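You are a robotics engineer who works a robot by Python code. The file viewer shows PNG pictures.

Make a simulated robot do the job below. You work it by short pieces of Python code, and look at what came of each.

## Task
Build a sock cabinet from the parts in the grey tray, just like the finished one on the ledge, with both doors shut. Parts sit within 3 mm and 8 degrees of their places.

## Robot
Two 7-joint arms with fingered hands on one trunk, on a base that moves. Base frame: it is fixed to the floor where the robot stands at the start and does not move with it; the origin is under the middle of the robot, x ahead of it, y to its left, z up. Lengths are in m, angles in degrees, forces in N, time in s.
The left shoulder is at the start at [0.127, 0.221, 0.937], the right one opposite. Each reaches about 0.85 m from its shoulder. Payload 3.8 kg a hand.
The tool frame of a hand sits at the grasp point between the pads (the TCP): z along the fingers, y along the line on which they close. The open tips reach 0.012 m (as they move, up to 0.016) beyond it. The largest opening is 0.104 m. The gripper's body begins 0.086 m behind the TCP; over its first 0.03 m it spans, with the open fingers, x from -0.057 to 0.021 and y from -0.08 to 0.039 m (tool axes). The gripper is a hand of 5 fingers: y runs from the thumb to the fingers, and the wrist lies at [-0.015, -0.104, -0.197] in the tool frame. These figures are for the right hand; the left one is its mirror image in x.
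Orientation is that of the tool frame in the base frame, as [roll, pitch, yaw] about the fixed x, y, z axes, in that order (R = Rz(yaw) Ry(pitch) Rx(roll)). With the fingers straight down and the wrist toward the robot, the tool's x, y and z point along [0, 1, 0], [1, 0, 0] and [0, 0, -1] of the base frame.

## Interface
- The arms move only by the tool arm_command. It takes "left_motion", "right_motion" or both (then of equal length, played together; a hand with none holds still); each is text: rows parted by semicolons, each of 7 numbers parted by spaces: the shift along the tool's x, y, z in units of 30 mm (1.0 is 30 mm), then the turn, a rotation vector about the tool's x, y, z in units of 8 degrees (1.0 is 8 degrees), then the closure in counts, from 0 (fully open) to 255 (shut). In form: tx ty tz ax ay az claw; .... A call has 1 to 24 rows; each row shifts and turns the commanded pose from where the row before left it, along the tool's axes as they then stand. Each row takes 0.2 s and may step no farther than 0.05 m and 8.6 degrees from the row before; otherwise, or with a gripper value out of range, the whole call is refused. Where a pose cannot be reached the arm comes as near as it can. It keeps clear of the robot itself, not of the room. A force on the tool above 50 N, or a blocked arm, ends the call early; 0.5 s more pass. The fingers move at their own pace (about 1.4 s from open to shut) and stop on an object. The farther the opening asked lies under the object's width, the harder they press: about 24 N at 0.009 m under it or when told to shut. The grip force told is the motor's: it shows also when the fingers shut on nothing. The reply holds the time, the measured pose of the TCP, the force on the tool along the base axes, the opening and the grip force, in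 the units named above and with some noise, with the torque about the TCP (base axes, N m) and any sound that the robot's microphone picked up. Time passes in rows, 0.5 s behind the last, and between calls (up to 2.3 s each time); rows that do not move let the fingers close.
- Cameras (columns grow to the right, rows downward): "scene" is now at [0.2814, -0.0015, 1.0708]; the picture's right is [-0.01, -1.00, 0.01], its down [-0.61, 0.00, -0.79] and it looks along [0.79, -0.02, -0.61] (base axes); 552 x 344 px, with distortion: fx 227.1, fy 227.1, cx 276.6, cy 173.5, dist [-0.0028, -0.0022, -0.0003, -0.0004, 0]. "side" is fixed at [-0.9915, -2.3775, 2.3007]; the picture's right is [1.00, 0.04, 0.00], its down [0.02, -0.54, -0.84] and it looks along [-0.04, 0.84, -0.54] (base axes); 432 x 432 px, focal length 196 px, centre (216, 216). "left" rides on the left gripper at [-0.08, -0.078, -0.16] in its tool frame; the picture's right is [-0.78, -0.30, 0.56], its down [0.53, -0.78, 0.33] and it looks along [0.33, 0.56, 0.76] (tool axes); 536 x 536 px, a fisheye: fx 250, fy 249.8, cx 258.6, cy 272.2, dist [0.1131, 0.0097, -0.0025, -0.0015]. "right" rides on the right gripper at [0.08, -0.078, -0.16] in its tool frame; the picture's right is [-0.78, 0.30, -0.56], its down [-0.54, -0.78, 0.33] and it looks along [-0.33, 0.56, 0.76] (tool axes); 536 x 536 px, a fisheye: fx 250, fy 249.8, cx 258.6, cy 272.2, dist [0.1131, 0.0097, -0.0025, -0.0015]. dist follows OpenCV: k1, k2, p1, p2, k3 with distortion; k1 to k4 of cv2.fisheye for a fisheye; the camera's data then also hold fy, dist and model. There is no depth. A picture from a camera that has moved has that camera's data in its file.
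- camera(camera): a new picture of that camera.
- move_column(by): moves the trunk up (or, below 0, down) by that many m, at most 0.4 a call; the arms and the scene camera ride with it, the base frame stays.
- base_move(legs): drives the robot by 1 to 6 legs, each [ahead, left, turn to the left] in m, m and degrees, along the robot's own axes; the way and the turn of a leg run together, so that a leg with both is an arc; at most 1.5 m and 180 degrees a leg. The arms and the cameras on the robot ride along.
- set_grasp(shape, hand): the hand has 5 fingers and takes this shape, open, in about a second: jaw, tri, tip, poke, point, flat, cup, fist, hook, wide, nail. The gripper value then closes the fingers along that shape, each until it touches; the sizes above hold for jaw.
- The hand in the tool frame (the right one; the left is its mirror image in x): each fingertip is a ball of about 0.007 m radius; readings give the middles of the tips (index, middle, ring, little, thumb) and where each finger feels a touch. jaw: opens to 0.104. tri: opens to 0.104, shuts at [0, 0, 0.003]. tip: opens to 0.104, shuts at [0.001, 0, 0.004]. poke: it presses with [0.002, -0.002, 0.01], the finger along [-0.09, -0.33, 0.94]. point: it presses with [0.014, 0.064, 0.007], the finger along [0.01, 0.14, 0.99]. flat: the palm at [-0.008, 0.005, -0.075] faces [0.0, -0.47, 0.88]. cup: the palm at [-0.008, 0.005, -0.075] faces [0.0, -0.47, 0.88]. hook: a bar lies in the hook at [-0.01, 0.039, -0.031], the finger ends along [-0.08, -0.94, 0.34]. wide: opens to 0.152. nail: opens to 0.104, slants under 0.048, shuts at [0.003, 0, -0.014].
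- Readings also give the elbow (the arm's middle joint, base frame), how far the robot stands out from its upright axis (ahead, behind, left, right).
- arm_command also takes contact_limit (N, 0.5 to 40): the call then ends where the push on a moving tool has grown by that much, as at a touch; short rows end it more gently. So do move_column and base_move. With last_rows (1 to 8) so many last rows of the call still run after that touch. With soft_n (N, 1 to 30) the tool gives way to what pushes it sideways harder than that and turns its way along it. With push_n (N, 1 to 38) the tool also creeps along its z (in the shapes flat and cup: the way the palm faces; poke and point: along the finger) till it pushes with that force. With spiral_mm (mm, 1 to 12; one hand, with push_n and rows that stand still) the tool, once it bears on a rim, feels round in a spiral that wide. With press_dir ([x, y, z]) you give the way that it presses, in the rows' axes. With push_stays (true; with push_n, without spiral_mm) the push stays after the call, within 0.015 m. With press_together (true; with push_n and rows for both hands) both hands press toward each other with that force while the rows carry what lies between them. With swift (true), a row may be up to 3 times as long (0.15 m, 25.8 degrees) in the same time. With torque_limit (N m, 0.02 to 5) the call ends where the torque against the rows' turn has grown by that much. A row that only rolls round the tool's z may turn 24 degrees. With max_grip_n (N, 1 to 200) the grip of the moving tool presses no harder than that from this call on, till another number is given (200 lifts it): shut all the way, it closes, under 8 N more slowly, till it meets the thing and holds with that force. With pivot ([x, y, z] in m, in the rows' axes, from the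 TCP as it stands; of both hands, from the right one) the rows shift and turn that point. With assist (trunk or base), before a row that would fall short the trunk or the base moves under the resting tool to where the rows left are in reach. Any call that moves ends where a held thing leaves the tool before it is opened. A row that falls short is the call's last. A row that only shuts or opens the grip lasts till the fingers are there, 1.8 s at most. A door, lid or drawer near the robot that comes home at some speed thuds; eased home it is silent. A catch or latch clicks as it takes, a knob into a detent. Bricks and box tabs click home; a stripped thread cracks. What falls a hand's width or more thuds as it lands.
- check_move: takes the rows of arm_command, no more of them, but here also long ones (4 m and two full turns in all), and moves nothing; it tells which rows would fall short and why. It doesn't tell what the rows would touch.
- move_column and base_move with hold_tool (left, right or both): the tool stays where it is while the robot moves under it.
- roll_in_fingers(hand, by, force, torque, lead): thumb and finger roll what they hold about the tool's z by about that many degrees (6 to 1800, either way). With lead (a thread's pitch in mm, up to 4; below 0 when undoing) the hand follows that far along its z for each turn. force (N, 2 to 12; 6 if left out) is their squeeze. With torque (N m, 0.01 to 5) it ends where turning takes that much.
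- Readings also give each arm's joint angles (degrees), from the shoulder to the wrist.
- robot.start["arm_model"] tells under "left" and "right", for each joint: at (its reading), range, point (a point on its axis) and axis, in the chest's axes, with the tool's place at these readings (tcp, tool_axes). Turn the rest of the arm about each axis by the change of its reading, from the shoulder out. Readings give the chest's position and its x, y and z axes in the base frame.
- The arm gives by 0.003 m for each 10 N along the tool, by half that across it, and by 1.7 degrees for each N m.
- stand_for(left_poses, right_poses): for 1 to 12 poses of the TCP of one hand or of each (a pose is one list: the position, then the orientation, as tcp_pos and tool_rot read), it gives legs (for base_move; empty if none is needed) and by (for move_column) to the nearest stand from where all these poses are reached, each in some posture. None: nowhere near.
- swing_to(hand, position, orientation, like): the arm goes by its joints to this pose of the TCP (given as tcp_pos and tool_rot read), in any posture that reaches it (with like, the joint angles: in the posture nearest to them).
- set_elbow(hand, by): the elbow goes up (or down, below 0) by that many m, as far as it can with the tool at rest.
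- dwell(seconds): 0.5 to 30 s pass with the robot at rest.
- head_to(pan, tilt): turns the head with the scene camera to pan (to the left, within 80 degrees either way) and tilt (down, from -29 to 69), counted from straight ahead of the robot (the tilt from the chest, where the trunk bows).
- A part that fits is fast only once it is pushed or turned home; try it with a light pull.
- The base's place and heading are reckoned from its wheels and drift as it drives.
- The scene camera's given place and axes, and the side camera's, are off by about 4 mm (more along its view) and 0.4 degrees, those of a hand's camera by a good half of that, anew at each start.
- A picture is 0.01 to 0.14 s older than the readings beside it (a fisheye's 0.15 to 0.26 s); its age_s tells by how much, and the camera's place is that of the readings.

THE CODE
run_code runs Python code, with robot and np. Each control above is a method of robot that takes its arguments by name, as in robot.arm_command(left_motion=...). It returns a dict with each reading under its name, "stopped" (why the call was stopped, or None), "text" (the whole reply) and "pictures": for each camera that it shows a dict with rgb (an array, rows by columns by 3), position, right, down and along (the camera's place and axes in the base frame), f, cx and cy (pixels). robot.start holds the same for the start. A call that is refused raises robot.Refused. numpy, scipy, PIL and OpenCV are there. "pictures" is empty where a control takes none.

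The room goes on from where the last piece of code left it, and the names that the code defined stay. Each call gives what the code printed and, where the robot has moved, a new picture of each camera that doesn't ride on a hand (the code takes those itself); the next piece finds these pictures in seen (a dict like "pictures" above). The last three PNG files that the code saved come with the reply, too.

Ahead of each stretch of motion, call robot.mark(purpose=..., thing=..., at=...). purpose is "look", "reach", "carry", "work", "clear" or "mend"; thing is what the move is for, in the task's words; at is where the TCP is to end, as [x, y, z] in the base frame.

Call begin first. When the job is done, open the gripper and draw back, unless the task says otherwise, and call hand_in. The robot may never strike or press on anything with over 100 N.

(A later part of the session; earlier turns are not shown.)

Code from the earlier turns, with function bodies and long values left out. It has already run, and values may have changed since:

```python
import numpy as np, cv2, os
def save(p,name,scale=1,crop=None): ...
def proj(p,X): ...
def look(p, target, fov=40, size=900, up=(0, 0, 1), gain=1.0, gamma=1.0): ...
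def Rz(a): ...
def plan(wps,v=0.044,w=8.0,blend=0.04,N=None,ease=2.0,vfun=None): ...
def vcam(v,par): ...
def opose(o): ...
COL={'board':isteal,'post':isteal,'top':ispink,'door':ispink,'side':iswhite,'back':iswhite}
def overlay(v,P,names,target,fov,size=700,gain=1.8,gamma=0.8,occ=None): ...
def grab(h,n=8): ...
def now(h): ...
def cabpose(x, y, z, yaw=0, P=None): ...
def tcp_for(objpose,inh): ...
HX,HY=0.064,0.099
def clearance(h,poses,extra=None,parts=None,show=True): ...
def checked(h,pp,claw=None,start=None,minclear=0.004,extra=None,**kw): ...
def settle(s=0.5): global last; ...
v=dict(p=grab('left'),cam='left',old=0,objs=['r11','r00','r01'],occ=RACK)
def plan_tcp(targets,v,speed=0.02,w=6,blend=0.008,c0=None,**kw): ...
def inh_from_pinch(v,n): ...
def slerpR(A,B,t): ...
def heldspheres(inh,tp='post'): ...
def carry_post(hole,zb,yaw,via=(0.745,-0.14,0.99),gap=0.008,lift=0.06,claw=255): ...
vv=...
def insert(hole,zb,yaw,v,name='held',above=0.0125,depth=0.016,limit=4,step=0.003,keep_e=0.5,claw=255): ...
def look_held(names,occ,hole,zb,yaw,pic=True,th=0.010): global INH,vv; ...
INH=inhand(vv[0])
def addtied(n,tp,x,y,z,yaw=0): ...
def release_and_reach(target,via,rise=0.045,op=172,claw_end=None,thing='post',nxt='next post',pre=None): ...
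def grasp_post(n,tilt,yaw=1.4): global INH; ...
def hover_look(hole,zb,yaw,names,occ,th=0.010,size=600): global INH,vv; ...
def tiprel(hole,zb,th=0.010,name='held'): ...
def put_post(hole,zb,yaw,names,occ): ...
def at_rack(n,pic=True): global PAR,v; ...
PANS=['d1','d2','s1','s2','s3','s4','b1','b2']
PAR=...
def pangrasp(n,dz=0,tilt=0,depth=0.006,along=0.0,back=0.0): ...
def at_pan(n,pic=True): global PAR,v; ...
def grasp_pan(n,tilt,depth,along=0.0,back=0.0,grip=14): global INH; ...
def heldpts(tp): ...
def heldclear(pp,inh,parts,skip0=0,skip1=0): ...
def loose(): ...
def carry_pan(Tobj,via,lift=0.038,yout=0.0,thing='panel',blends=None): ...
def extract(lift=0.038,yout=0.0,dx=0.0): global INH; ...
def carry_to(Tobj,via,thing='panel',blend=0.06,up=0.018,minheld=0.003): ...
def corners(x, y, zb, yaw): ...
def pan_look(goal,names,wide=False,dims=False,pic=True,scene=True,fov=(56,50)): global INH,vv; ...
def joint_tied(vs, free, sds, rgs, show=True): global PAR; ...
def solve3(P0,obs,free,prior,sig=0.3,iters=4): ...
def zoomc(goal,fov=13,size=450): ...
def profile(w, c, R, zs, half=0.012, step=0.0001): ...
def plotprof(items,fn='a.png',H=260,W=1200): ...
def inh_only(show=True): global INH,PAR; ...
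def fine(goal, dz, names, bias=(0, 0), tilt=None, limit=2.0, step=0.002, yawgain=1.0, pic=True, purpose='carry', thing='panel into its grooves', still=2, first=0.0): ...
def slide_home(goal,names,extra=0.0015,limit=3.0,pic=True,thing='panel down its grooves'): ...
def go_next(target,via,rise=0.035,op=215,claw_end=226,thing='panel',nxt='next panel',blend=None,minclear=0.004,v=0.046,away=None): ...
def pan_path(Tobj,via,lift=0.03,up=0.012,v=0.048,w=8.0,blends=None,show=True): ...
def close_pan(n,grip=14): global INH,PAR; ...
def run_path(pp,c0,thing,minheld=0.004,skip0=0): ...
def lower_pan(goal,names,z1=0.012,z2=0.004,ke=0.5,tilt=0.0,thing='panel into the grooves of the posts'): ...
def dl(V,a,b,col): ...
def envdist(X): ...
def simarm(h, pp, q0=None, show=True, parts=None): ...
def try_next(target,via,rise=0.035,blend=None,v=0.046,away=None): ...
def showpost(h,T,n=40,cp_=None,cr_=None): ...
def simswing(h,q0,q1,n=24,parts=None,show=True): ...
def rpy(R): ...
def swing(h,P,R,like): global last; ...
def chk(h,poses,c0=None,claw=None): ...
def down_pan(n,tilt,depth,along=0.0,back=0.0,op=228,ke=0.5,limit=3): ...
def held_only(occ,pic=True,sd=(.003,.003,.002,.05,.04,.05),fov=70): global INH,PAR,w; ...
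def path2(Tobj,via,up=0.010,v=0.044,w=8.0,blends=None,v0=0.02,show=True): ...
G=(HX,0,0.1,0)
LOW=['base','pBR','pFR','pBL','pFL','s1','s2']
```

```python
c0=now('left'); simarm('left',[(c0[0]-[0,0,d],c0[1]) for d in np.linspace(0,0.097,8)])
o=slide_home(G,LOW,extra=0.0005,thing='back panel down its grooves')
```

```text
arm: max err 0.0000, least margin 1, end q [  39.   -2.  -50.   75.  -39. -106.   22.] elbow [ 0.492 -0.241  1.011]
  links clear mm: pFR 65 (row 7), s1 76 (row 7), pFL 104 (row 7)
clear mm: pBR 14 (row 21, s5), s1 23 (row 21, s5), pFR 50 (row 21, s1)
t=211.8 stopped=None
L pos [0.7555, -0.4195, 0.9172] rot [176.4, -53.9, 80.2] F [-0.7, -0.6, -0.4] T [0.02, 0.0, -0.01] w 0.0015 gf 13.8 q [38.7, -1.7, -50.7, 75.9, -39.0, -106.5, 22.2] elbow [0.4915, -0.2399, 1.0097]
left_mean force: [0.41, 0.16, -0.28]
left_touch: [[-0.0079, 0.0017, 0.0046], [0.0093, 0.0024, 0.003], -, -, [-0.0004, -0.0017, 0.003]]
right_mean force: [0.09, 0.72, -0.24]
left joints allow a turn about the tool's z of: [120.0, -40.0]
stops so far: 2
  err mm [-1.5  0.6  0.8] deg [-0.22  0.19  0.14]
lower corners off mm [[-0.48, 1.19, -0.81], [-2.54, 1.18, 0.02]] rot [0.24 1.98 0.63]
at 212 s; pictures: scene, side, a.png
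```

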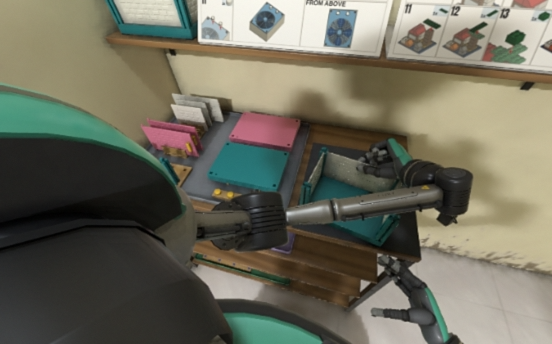

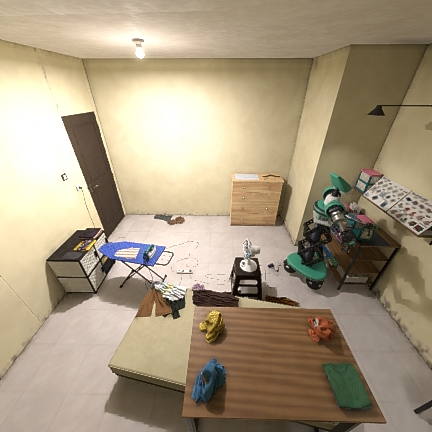

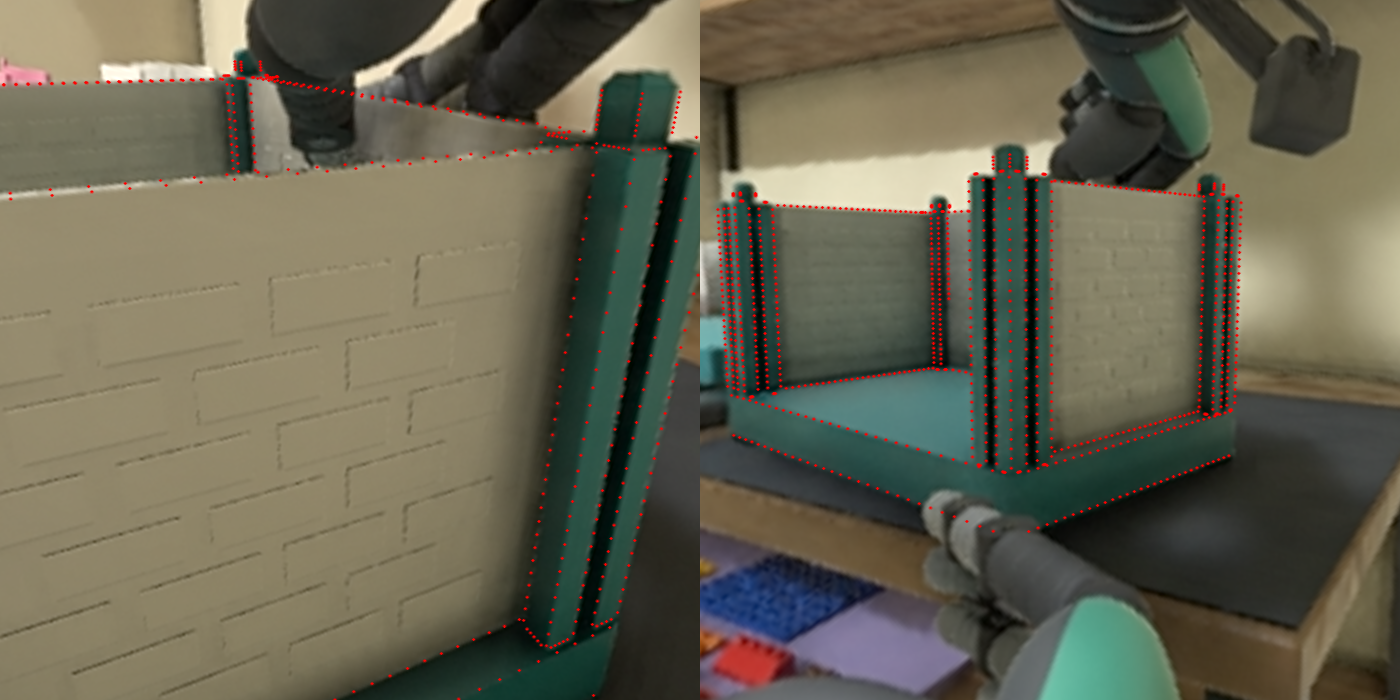

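```python
addtied('b2','back',HX,0,0.0,0)
print(PAR['d1'],PAR['d2'],PAR['door'])
tgt=pangrasp('d2',0.030,12,0.009,along=0.052)
via=[((0.775,-0.28,0.985),0.15),((0.80,-0.05,0.985),0.6),((0.795,0.17,0.965),1.0)]
o_,pp=try_next(tgt,via,rise=0.04)
for (q,e,m,pts),(P,R) in list(zip(o_,pp))[::3]: print(P.round(3),q.round(0),round(m),pts[3].round(2))
```

```text
[ 0.7589  0.174   0.8156  0.0175  0.     -0.0035] [0.7907 0.1746 0.8152 0.0176 0.     0.002 ] [0.005  0.172  0.0973]
18 rows
clear mm: pBR 19 (row 0, s5), b2 19 (row 0, s5), s1 28 (row 0, s5)
every row is in reach
arm: max err 0.0000, least margin 4, end q [ -4.  44.  49.  82.  40. -71. -25.] elbow [0.399 0.062 1.044]
  links clear mm: wall 62 (row 17), pFR 70 (row 0), s1 80 (row 0)
[ 0.757 -0.42   0.923] [  39.   -2.  -51.   76.  -39. -107.   22.] 8 [ 0.49 -0.24  1.01]
[ 0.768 -0.337  0.973] [  35.   11.  -44.   99.  -35. -111.   13.] 4 [ 0.5  -0.17  1.  ]
[ 0.783 -0.203  0.985] [  23.   28.  -24.  117.  -20. -105.   11.] 10 [ 0.48 -0.06  1.  ]
[ 0.797 -0.069  0.984] [  6.  38.   6. 121.   2. -93.   9.] 22 [0.43 0.01 1.01]
[0.797 0.066 0.974] [ -5.  39.  33. 111.  23. -82.  -3.] 33 [0.39 0.04 1.02]
[0.793 0.197 0.952] [ -4.  43.  47.  89.  38. -75. -20.] 40 [0.4  0.06 1.04]
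at 212 s; pictures: scene, side
```

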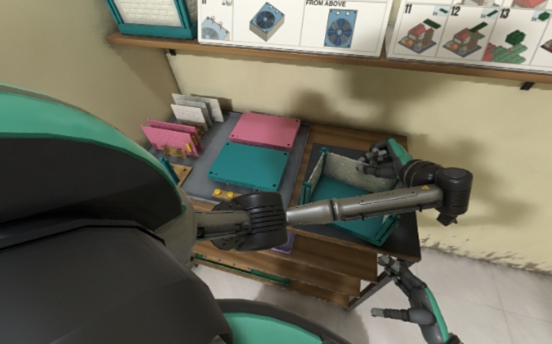

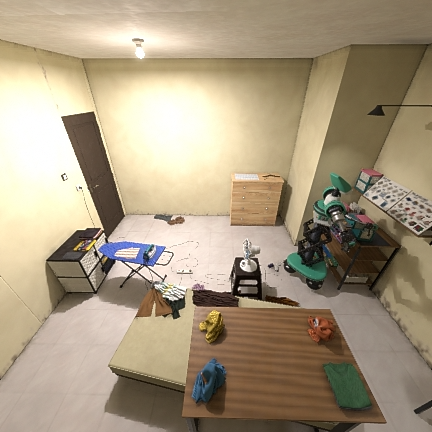

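```python
r=go_next(tgt,via,rise=0.04,op=218,claw_end=218,thing='back panel',nxt='lower door')
if r: at_pan('d2')
```

```text
clear mm: pBR 19 (row 0, s5), b2 19 (row 0, s5), s1 28 (row 0, s5)
20 rows
t=217.5 stopped=None
L pos [0.7898, 0.2254, 0.9369] rot [-179.8, -11.7, 91.0] F [0.5, 0.4, -0.2] T [-0.01, 0.01, 0.0] w 0.0154 gf 0.0 q [4.5, 39.6, 51.7, 81.9, 32.6, -75.8, -31.3] elbow [0.4201, 0.0366, 1.0241]
left_mean force: [0.02, -0.39, 0.2]
right_mean force: [-0.18, -0.63, -0.2]
left joints allow a turn about the tool's z of: [60.0, -150.0]
stops so far: 2
  err mm [-0.2 -0.5  0. ] deg [-0.3   0.19  0.03]
hand really at [0.7906 0.2275 0.9354] reading off by [ 0.8  2.1 -1.5] [('d1', 88, 0.13), ('d2', 75, 0.2), ('mid', 39, 0.17), ('top', 82, 0.08)]
d2 [0.7908 0.1747 0.8152] [1.01 0.   0.06] moved mm [0.  0.1 0. ] sd [0.39 0.13 0.  ] [(75, 0.19)]
at 218 s; pictures: scene, side, a.png
```

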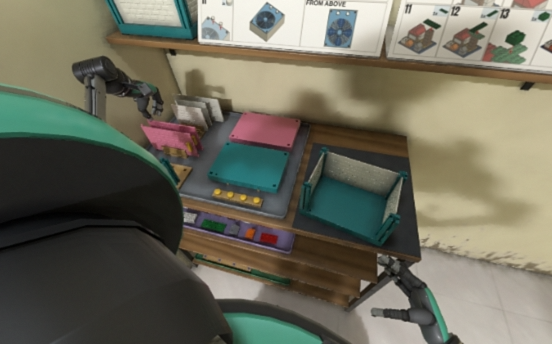

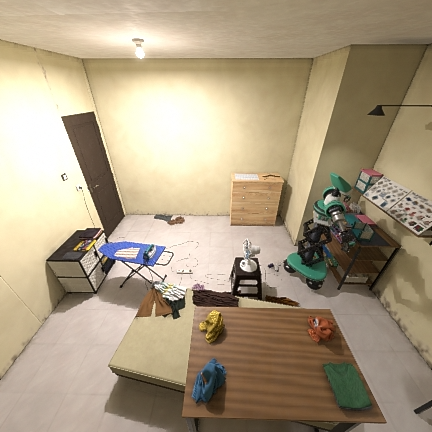

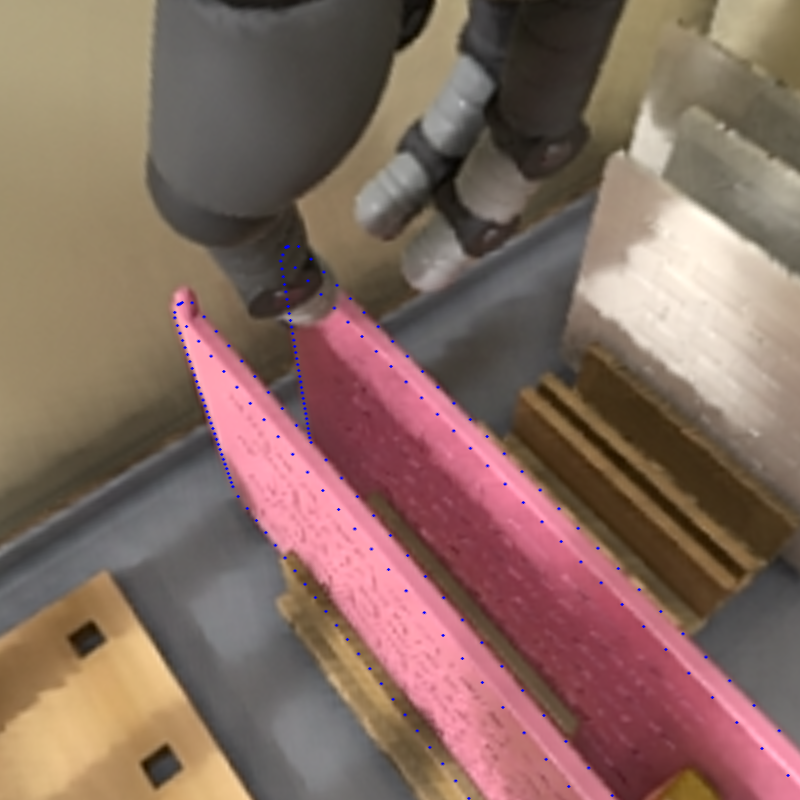

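```python
def circ(V,c,R,r,col=(0,0,255),n=20):
    X=c+(np.stack([np.cos(np.linspace(0,2*np.pi,n,endpoint=False)),np.sin(np.linspace(0,2*np.pi,n,endpoint=False)),np.zeros(n)],1)*r)@R.T
    for u in proj(V,X): cv2.circle(V['rgb'],tuple((u*16).astype(int)),16,col,-1,cv2.LINE_AA,4)
q=vcam(v,PAR); c,R=opose(PAR['d1']); H=PAR['door'][2]; ims=[]
for z,dz in ((H,0.008),(0,-0.008)):
    t=c+R@np.array([0,0.081,z]); ims.append(look(q,t,9,450,gain=1.3,gamma=0.9)['rgb']); V=look(q,t,9,450,gain=1.3,gamma=0.9); V['rgb']=overlay(v,PAR,['d1'],t,9,450,gain=1.3,gamma=0.9,occ=['d1'])
    circ(V,t,R,0.0025,(0,160,0)); circ(V,t+R[:,2]*dz,R,0.0025,(255,255,0)); ims.append(V['rgb'])
row2=[overlay(v,PAR,['d1','d2'],c+R@np.array([0.01,-0.06,0.05]),50,900,gain=1.3,gamma=0.9,occ=['d1','d2']),look(vcam(vv[1],PAR),c+[0,0,0.05],18,900,gain=1.3,gamma=0.9)['rgb']]
wr=dict(p=grab('right'),cam='right',old=0); row2[1]=overlay(wr,PAR,['d1','d2'],c+[0,0,0.05],18,900,gain=1.3,gamma=0.9,occ=['d1','d2'])
save(np.vstack([np.hstack(ims),np.hstack(row2)]),'a.png')
```

```text
at 218 s; pictures: a.png
```

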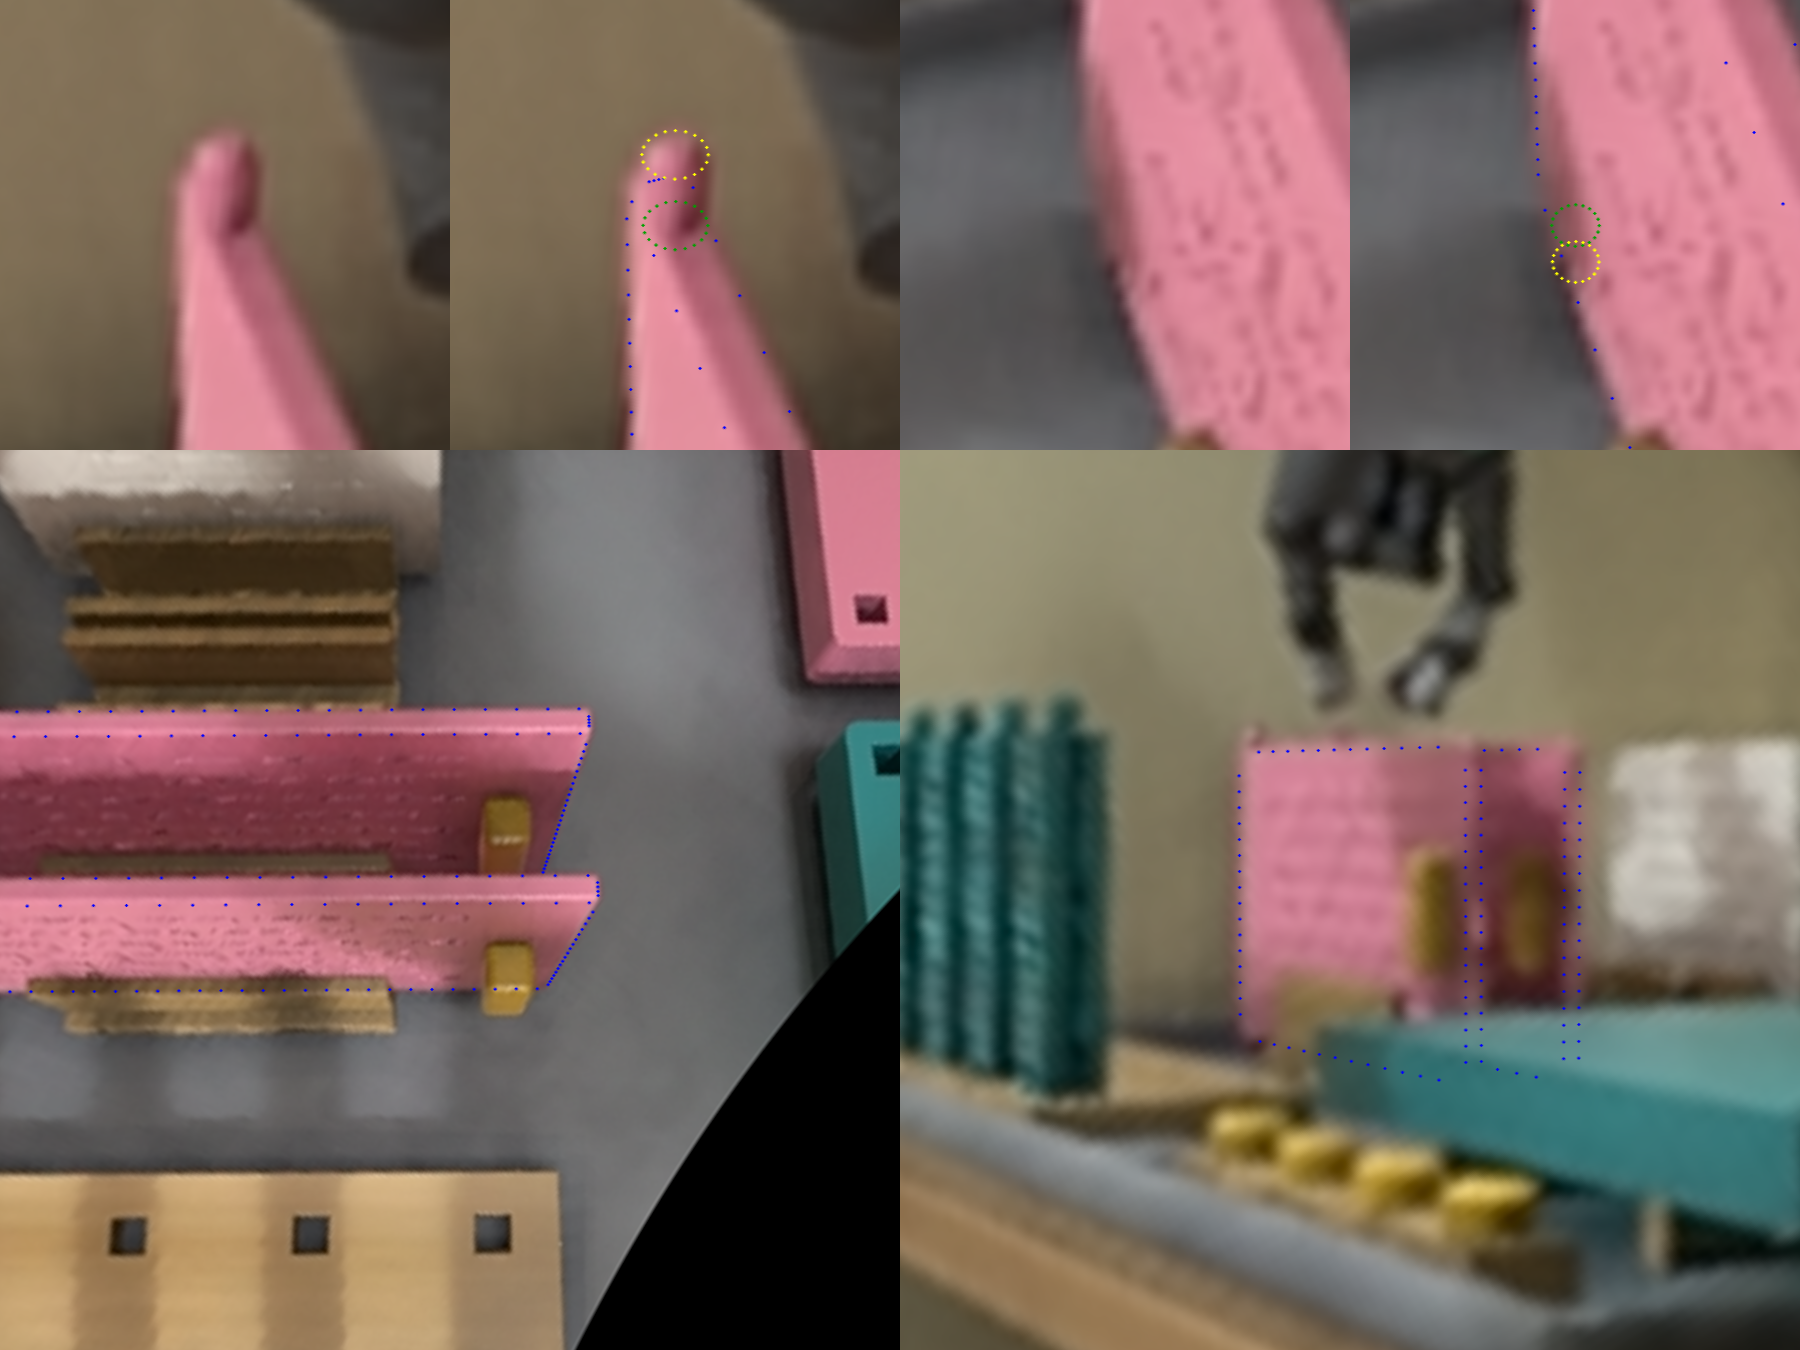

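```python
if down_pan('d2',12,0.009,along=0.052,op=226): close_pan('d2')
```

```text
clear mm: wall 32 (row 0, s9), ledge 72 (row 0, s2), model 91 (row 0, s2)
t=219.1 stopped=None
L pos [0.7874, 0.2254, 0.9082] rot [-179.8, -11.8, 90.9] F [-0.5, -0.6, -0.6] T [0.0, -0.03, 0.0] w 0.0095 gf 0.0 q [3.6, 37.4, 51.4, 80.5, 32.2, -72.3, -32.4] elbow [0.4128, 0.0303, 1.0211]
left joints allow a turn about the tool's z of: [60.0, -150.0]
stops so far: 2
  err mm [-2.1  1.6  0.3] deg [-0.42  0.28  0.06]
short of the grip pose by [-1.8  1.5 -0.2]
t=220.2 stopped=None
L pos [0.7876, 0.2254, 0.9085] rot [-179.8, -11.8, 91.0] F [1.0, 0.2, -0.3] T [-0.04, -0.04, 0.01] w 0.0002 gf 13.5 q [3.6, 37.4, 51.4, 80.5, 32.2, -72.3, -32.4] elbow [0.4128, 0.0303, 1.0211]
left_mean force: [0.44, -0.14, 0.35]
left_touch: [[-0.0089, 0.0015, 0.0041], [0.0073, 0.0019, 0.0036], -, -, [0.0001, -0.0031, 0.0033]]
right_mean force: [-0.05, 0.05, -0.14]
left joints allow a turn about the tool's z of: [60.0, -150.0]
stops so far: 2
  err mm [-1.7  1.1  0.6] deg [-0.36  0.2   0.18]
[[-0.0088, 0.0066, 0.0053], [0.0082, 0.0054, 0.0039], [0.025, -0.0073, -0.0589], [0.0361, -0.0079, -0.0644], [0.0, -0.0086, 0.0039]]
hand really at [0.7893 0.226  0.9069] reading off by [ 1.7  0.6 -1.6] [('d1', 103, 0.18), ('mid', 39, 0.12), ('top', 86, 0.06)]
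held [0.7911 0.1747 0.8152] [ 1.12  0.   -1.17] moved mm [0.4 0.  0. ] sd [0.5  0.12 0.  ] [(61, 0.18)]
(array([-0.0691,  0.0009,  0.0793]), array([[ 0.004 ,  0.9787,  0.2051],
       [ 0.9998,  0.0004, -0.0214],
       [-0.021 ,  0.2052, -0.9785]]))
at 220 s; pictures: scene, side, a.png
```

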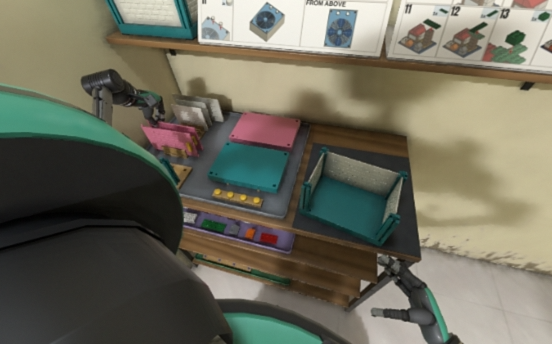

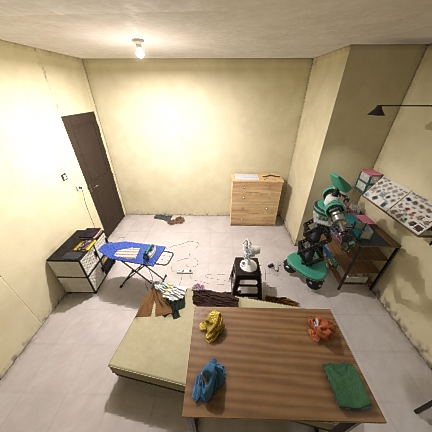

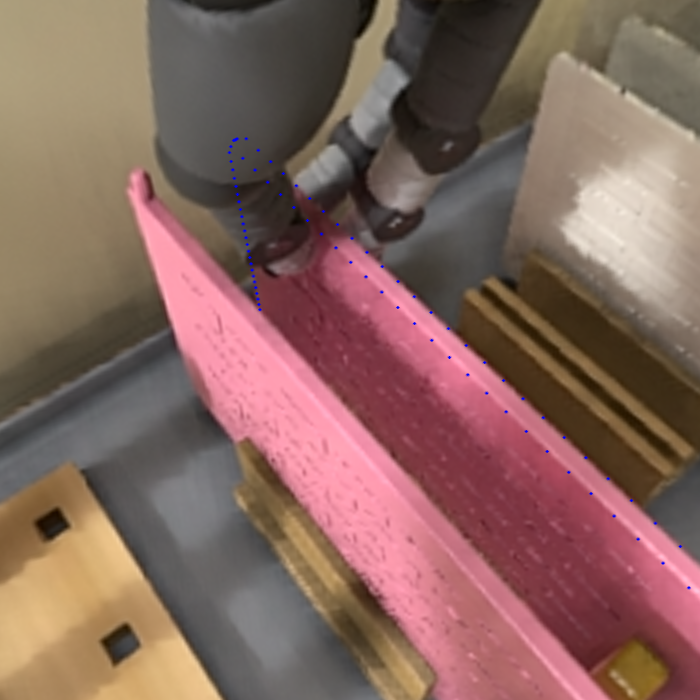

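```python
c0=now('left'); pp=plan([c0,(c0[0]+[0.003,0,0.062],c0[1])],v=0.016)
robot.mark(purpose='carry',thing='lower door out of its slot',at=pp[-1][0].tolist())
r=checked('left',pp+[pp[-1]]*2,255,start=c0,minclear=0.005)
if r: held_only(PANS+loose(),fov=75)
```

```text
clear mm: wall 33 (row 0, s9), ledge 47 (row 5, s4), model 67 (row 5, s4)
t=222.0 stopped=None
L pos [0.7915, 0.2244, 0.9696] rot [-180.0, -12.2, 91.0] F [-0.2, 0.2, -0.7] T [0.02, 0.0, 0.0] w 0.0002 gf 13.9 q [5.5, 42.2, 51.5, 83.9, 32.9, -79.8, -29.5] elbow [0.4257, 0.0452, 1.0374]
left_mean force: [0.05, 0.43, -0.52]
left_touch: [[-0.0092, 0.0019, 0.0047], [0.0086, 0.0025, 0.0031], -, -, [-0.0019, -0.0028, 0.0041]]
right_mean force: [-0.18, 0.14, 0.11]
left joints allow a turn about the tool's z of: [70.0, -150.0]
stops so far: 2
  err mm [-0.5  0.6 -0.7] deg [-0.02  0.04  0.11]
held [0.7882 0.1789 0.8758] [-1.21  3.85  0.78] moved mm [-5.1  5.2 -1.7] sd [0.23 0.2  0.82] [(96, 0.13)]
change in hand mm [ 4.8 -5.   2.8] deg [1.4 3.5 2.5]
at 222 s; pictures: scene, side, a.png
```

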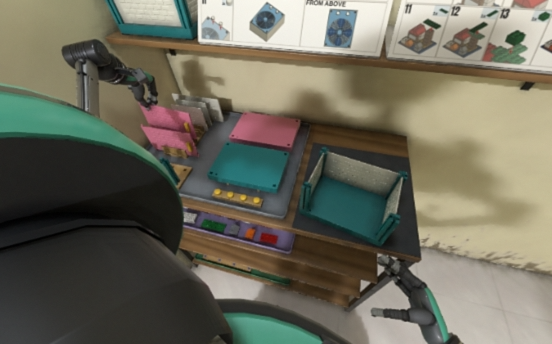

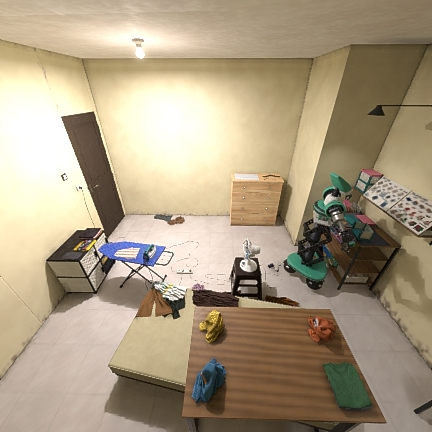

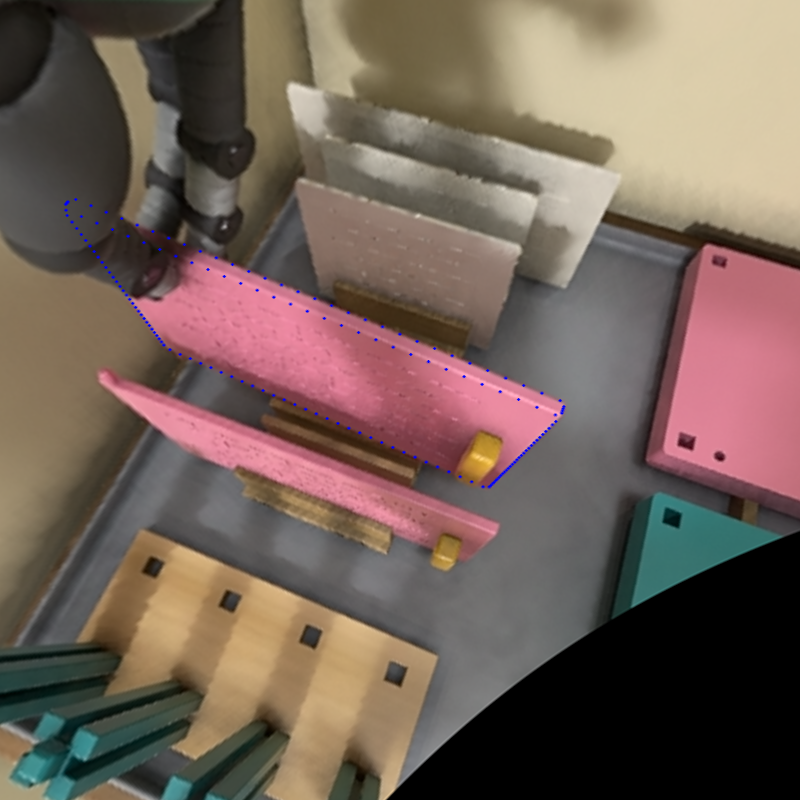

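```python
PIV=(-0.066,0.081)
c0=now('left'); R0=c0[1]
pp,c0=path2(cabpose(-0.066,0,0.118,0),[((0.792,0.03,0.985),0.2),((0.75,-0.10,1.04),Rz(-22)@R0),((0.69,-0.26,1.05),Rz(-22)@R0)],blends=[0.04,0.05,0.05,0.01])
```

```text
18 rows to [ 0.6405 -0.3439  1.0375]
held clear mm: pFL 6 (row 15), d1 11 (row 0), pFR 13 (row 17), s2 16 (row 15), s1 22 (row 17)
clear mm: ledge 34 (row 8, s9), wall 40 (row 0, s9), model 60 (row 5, s6)
every row is in reach
arm: max err 0.0292, least margin 0, end q [  62.   46.  -61.  137.   37. -115.   77.] elbow [ 0.58  -0.033  1.133]
  links clear mm: wall 72 (row 0), poster 99 (row 0), ledge 100 (row 0)
at 222 s; pictures: scene, side
```

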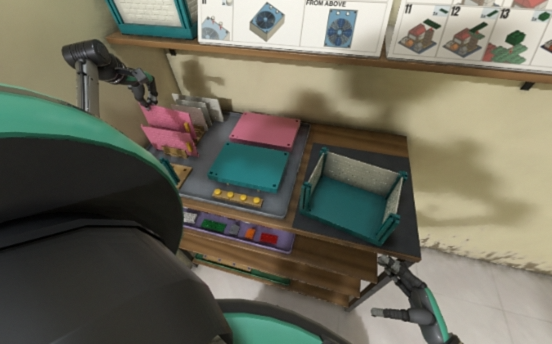

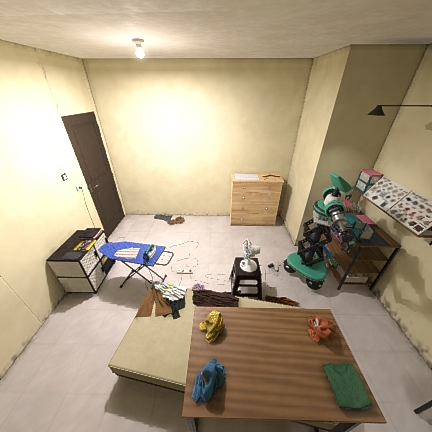

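```python
_heldpts=heldpts
def heldpts(tp):
    X=_heldpts(tp)
    if tp=='door':
        H=PAR['door'][2]; X=np.vstack([X,[[0,0.081,-0.008],[0,0.081,-0.004],[0,0.081,H+0.008],[-0.013,-0.074,0.03],[-0.013,-0.074,0.067]]])
    return X
pp,c0=path2(cabpose(-0.066,0,0.118,0),[((0.792,0.03,0.985),0.2),((0.76,-0.10,1.045),Rz(-22)@R0),((0.705,-0.30,1.06),Rz(-20)@R0)],up=0.018,blends=[0.04,0.05,0.04,0.012])
Tb=tcp_for(cabpose(-0.066,0,0.0,0),INH)
print(chk('left',pp+[Tb],c0)); print('hover'); showpost('left',pp[-1]); print('bottom'); showpost('left',Tb); clearance('left',[Tb])
```

```text
18 rows to [ 0.6405 -0.3439  1.0375]
held clear mm: pFL 9 (row 17), d1 11 (row 0), pFR 13 (row 17), s2 17 (row 17), s1 22 (row 17)
clear mm: ledge 26 (row 8, s9), wall 40 (row 0, s9), model 59 (row 5, s6)
every row is in reach
arm: max err 0.0300, least margin 0, end q [  62.   46.  -62.  137.   38. -115.   78.] elbow [ 0.58  -0.032  1.136]
  links clear mm: wall 72 (row 0), poster 99 (row 0), ledge 100 (row 0)
every row is in reach
hover
   margin 7 [-45. 140.  51. 137.  68. -77. 106.] elbow [ 0.567 -0.05   1.381]
   margin 7 [ 109.   50. -106.  137.   58.  -93.   97.] elbow [ 0.592 -0.023  1.288]
   margin 7 [ 116.   48. -112.  137. -119.   90.  -81.] elbow [ 0.588 -0.028  1.311]
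   margin 5 [ -43.  142.   48.  137. -111.   75.  -74.] elbow [ 0.563 -0.055  1.392]
   margin 2 [  12.  -15.  -22.  137.  -40. -113.    2.] elbow [ 0.365 -0.251  0.966]
bottom
   margin 12 [  54.   49.  -77.  132.   22. -100.   83.] elbow [ 0.558 -0.015  1.108]
   margin 12 [  1.   7. -26. 132. -24. -99.  27.] elbow [ 0.35  -0.129  0.945]
   margin 12 [  92.   47. -113.  132. -143.   89.  -77.] elbow [ 0.603 -0.039  1.221]
   margin 11 [  -2.    3.  -24.  132.  153.   97. -157.] elbow [ 0.333 -0.146  0.944]
   margin 11 [  34.   43.  -58.  132.   11. -104.   70.] elbow [ 0.516 -0.021  1.048]
   margin 10 [  21.   34.  -45.  132.    1. -105.   57.] elbow [ 0.47  -0.04   1.003]
   margin 0 [-64. 147.  43. 132.  47. -75. 119.] elbow [ 0.608 -0.094  1.318]
clear mm: pFL 45 (row 0, s9), s2 50 (row 0, s9), pBL 89 (row 0, s8)
at 222 s; pictures: scene, side
```

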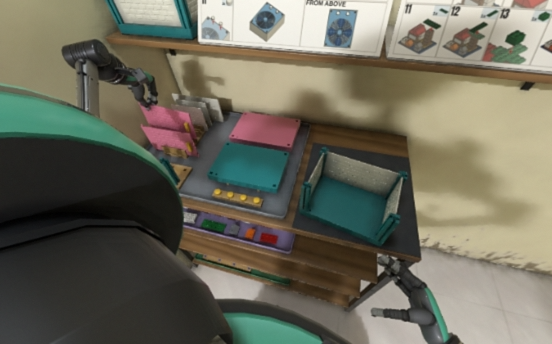

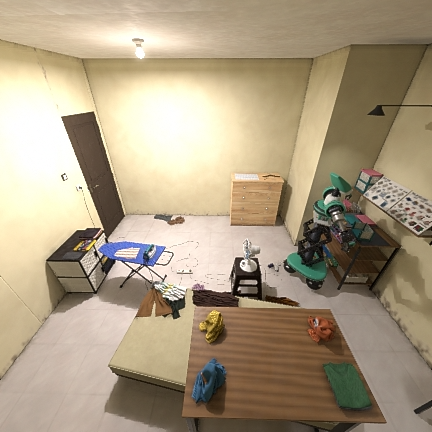

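```python
heldpts=_heldpts
r=run_path(pp,c0,'lower door to its pivot hole',minheld=0.006)
G=(-0.066,0,0.0,0); LOW=['base','pBR','pFR','pBL','pFL','s1','s2','b2']
if r: o=pan_look(G,LOW,wide=True,fov=(75,60))
```

```text
held clear mm: pFL 9 (row 17), d1 11 (row 0), pFR 13 (row 17), s2 17 (row 17), s1 22 (row 17)
clear mm: ledge 26 (row 8, s9), wall 40 (row 0, s9), model 59 (row 5, s6)
t=226.1 stopped=None
L pos [0.6408, -0.3447, 1.0359] rot [179.3, -8.5, 82.1] F [-0.1, -0.5, -0.2] T [0.04, -0.01, -0.02] w 0.0002 gf 13.8 q [63.9, 46.7, -63.4, 137.5, 38.7, -114.0, 78.7] elbow [0.5825, -0.0293, 1.1393]
left_mean force: [0.24, 0.2, -0.79]
left_touch: [[-0.0089, 0.0026, 0.003], [0.0104, 0.0015, 0.0039], -, -, [-0.0015, -0.0033, 0.0035]]
right_mean force: [0.41, -0.23, 0.06]
left joints allow a turn about the tool's z of: [250.0, -80.0]
stops so far: 2
  err mm [ 0.3 -0.8 -1.6] deg [ 0.17 -0.09 -0.12]
held [ 0.629  -0.3939  0.9435] [-8.46  1.37  2.51] moved [-1.6  1.3 -1.6] sd [0.67 0.62 0.57]
base [ 0.6956 -0.4066  0.8177] [-10.19] moved [ 0.3 -0.3 -0.5] sd [0.54 0.55 0.53]
  view left [-0.5  0.3 -0.4 -0.3 -0.3 -1.3] [('held', 40, 0.14), ('base', 31, 0.23), ('pBR', 73, 0.23), ('pFR', 81, 0.23), ('pBL', 42, 0.2), ('pFL', 60, 0.28), ('s1', 50, 0.12), ('s2', 30, 0.16), ('b2', 88, 0.47)]
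  view right [-0.4  0.5 -0.3 -0.1  0.2 -0.3] [('held', 45, 0.2), ('base', 57, 0.2), ('pBR', 28, 0.11), ('pFR', 181, 0.21), ('pBL', 15, 0.19), ('pFL', 114, 0.13), ('s1', 18, 0.27), ('s2', 16, 0.03), ('b2', 4, 0.36)]
  view scene [ 0.6 -0.5  0.3 -0.3 -0.   0.8] [('held', 67, 0.17), ('base', 54, 0.12), ('pBR', 24, 0.35), ('pFR', 81, 0.42), ('pBL', 10, 0.76), ('pFL', 80, 0.39), ('s1', 13, 0.33), ('s2', 12, 0.24), ('b2', 39, 0.69)]
lower corners off mm [[0.72, 0.77, 113.06], [-4.29, 0.65, 117.17]] rot [1.33 2.53 1.7 ]
at 226 s; pictures: scene, side, a.png
```

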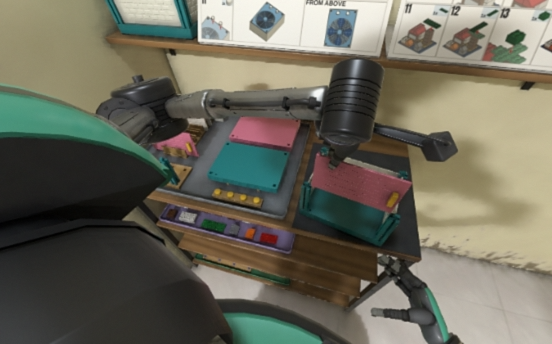

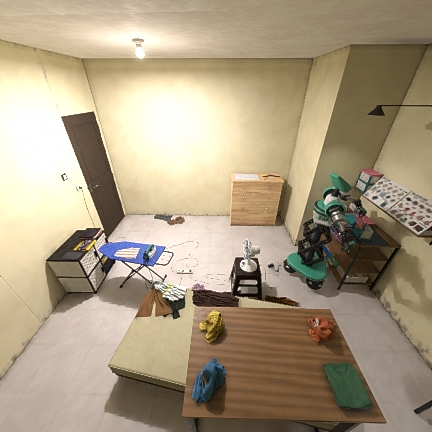

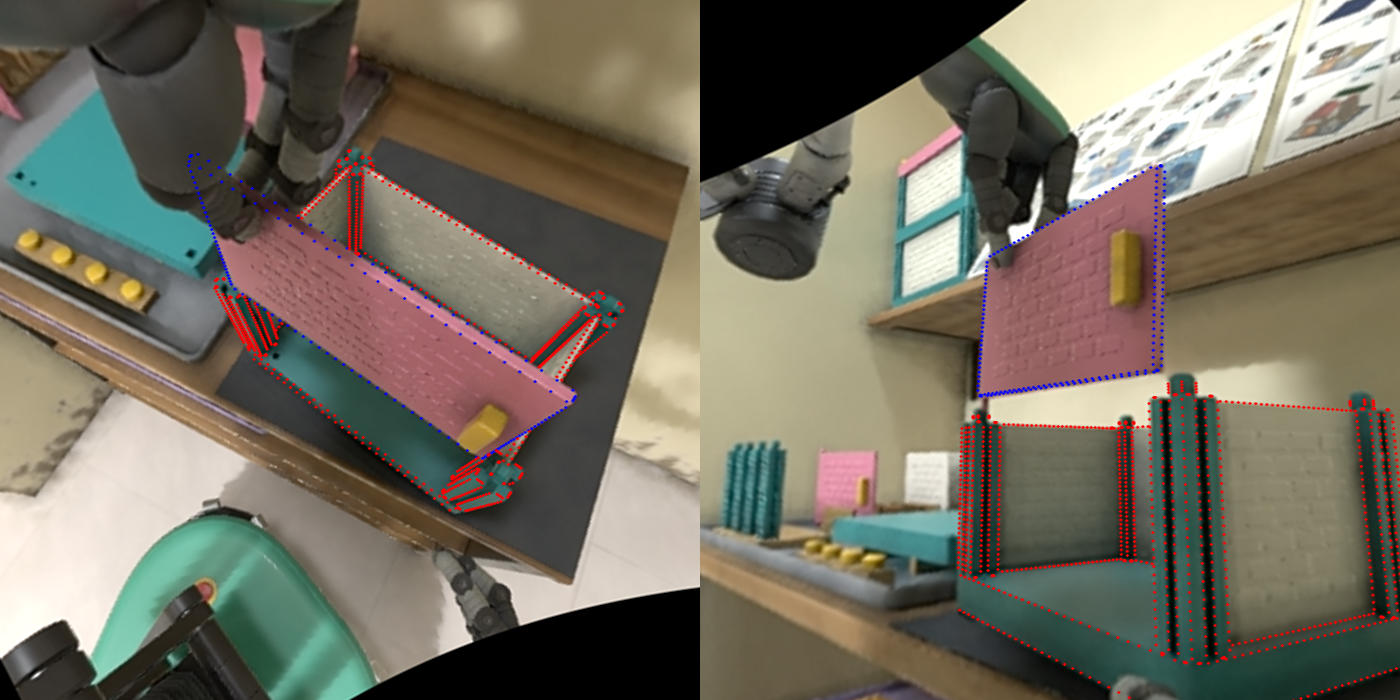

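```python
print(COL.keys())
def pinzoom(name='held',z=0.0,dz=-0.008,fov=8,size=450,extra=None):
    c,R=opose(PAR[name]); t=c+R@np.array([0,0.081,z]); ims=[]
    for w in vv[:2]:
        q=vcam(w,PAR); ims.append(look(q,t+R[:,2]*dz/2,fov,size,gain=1.8,gamma=0.8)['rgb']); V=look(q,t+R[:,2]*dz/2,fov,size); V['rgb']=overlay(w,PAR,w['objs'],t+R[:,2]*dz/2,fov,size,occ=w['occ'])
        circ(V,t,R,0.0025,(0,220,0)); circ(V,t+R[:,2]*dz,R,0.0025,(255,255,0))
        if extra is not None: circ(V,*extra,0.0028,(0,255,255))
        ims.append(V['rgb'])
    return np.hstack(ims)
save(pinzoom(),'a.png')
```

```text
dict_keys(['board', 'post', 'top', 'door', 'side', 'back'])
at 226 s; pictures: a.png
```

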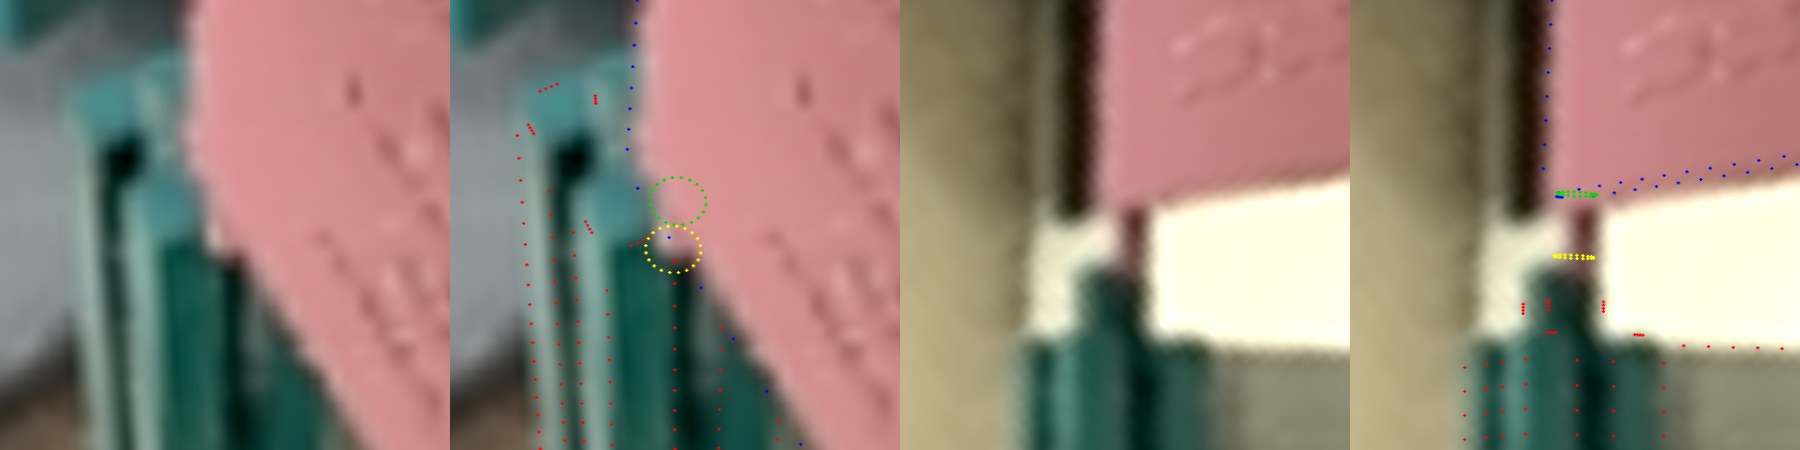

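```python
COL['door']=lambda c:(c[...,0]>1.25*c[...,1]+3)&(c[...,2]>0.82*c[...,1])
COL['top']=COL['door']
o=pan_look(G,LOW,wide=True,dims=True,pic=False); print(PAR['door'])
c,R=opose(PAR['held'])
big=[overlay(w,PAR,['held'],c+[0,0,0.05],f,900,gain=1.4,occ=w['occ']) for w,f in zip(vv[:2],(70,40))]
save(np.vstack([pinzoom(dz=-0.010),np.hstack(big)]),'a.png')
```

```text
held [ 0.6302 -0.3938  0.9421] [-8.7   1.08  1.88] moved [ 1.   0.4 -0.9] sd [0.54 0.56 0.55]
base [ 0.6958 -0.4067  0.8177] [-10.19] moved [ 0.1 -0.1 -0. ] sd [0.54 0.55 0.53]
door [0.0048 0.1735 0.0983] [] moved [-0.2  1.5  1. ] sd [0.12 0.38 0.23]
  view left [-0.2  0.5 -0.3  0.3 -0.6 -1.7] [('held', 109, 0.11), ('base', 30, 0.2), ('pBR', 76, 0.25), ('pFR', 82, 0.21), ('pBL', 42, 0.19), ('pFL', 62, 0.32), ('s1', 48, 0.12), ('s2', 31, 0.13), ('b2', 88, 0.53)]
  view right [-0.3  0.4 -0.3 -0.2  0.2  0.4] [('held', 150, 0.19), ('base', 52, 0.22), ('pBR', 24, 0.13), ('pFR', 183, 0.22), ('pBL', 13, 0.43), ('pFL', 117, 0.15), ('s1', 18, 0.28), ('s2', 16, 0.03), ('b2', 4, 0.36)]
  view scene [ 0.5 -0.4  0.6 -0.3  0.3  0.7] [('held', 93, 0.13), ('base', 54, 0.1), ('pBR', 25, 0.33), ('pFR', 83, 0.37), ('pBL', 10, 0.74), ('pFL', 79, 0.45), ('s1', 13, 0.29), ('s2', 12, 0.22), ('b2', 39, 0.7)]
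lower corners off mm [[1.4, 1.15, 112.11], [-3.03, 1.07, 115.38]] rot [1.06 1.89 1.48]
[0.0048 0.1735 0.0983]
at 226 s; pictures: a.png
```

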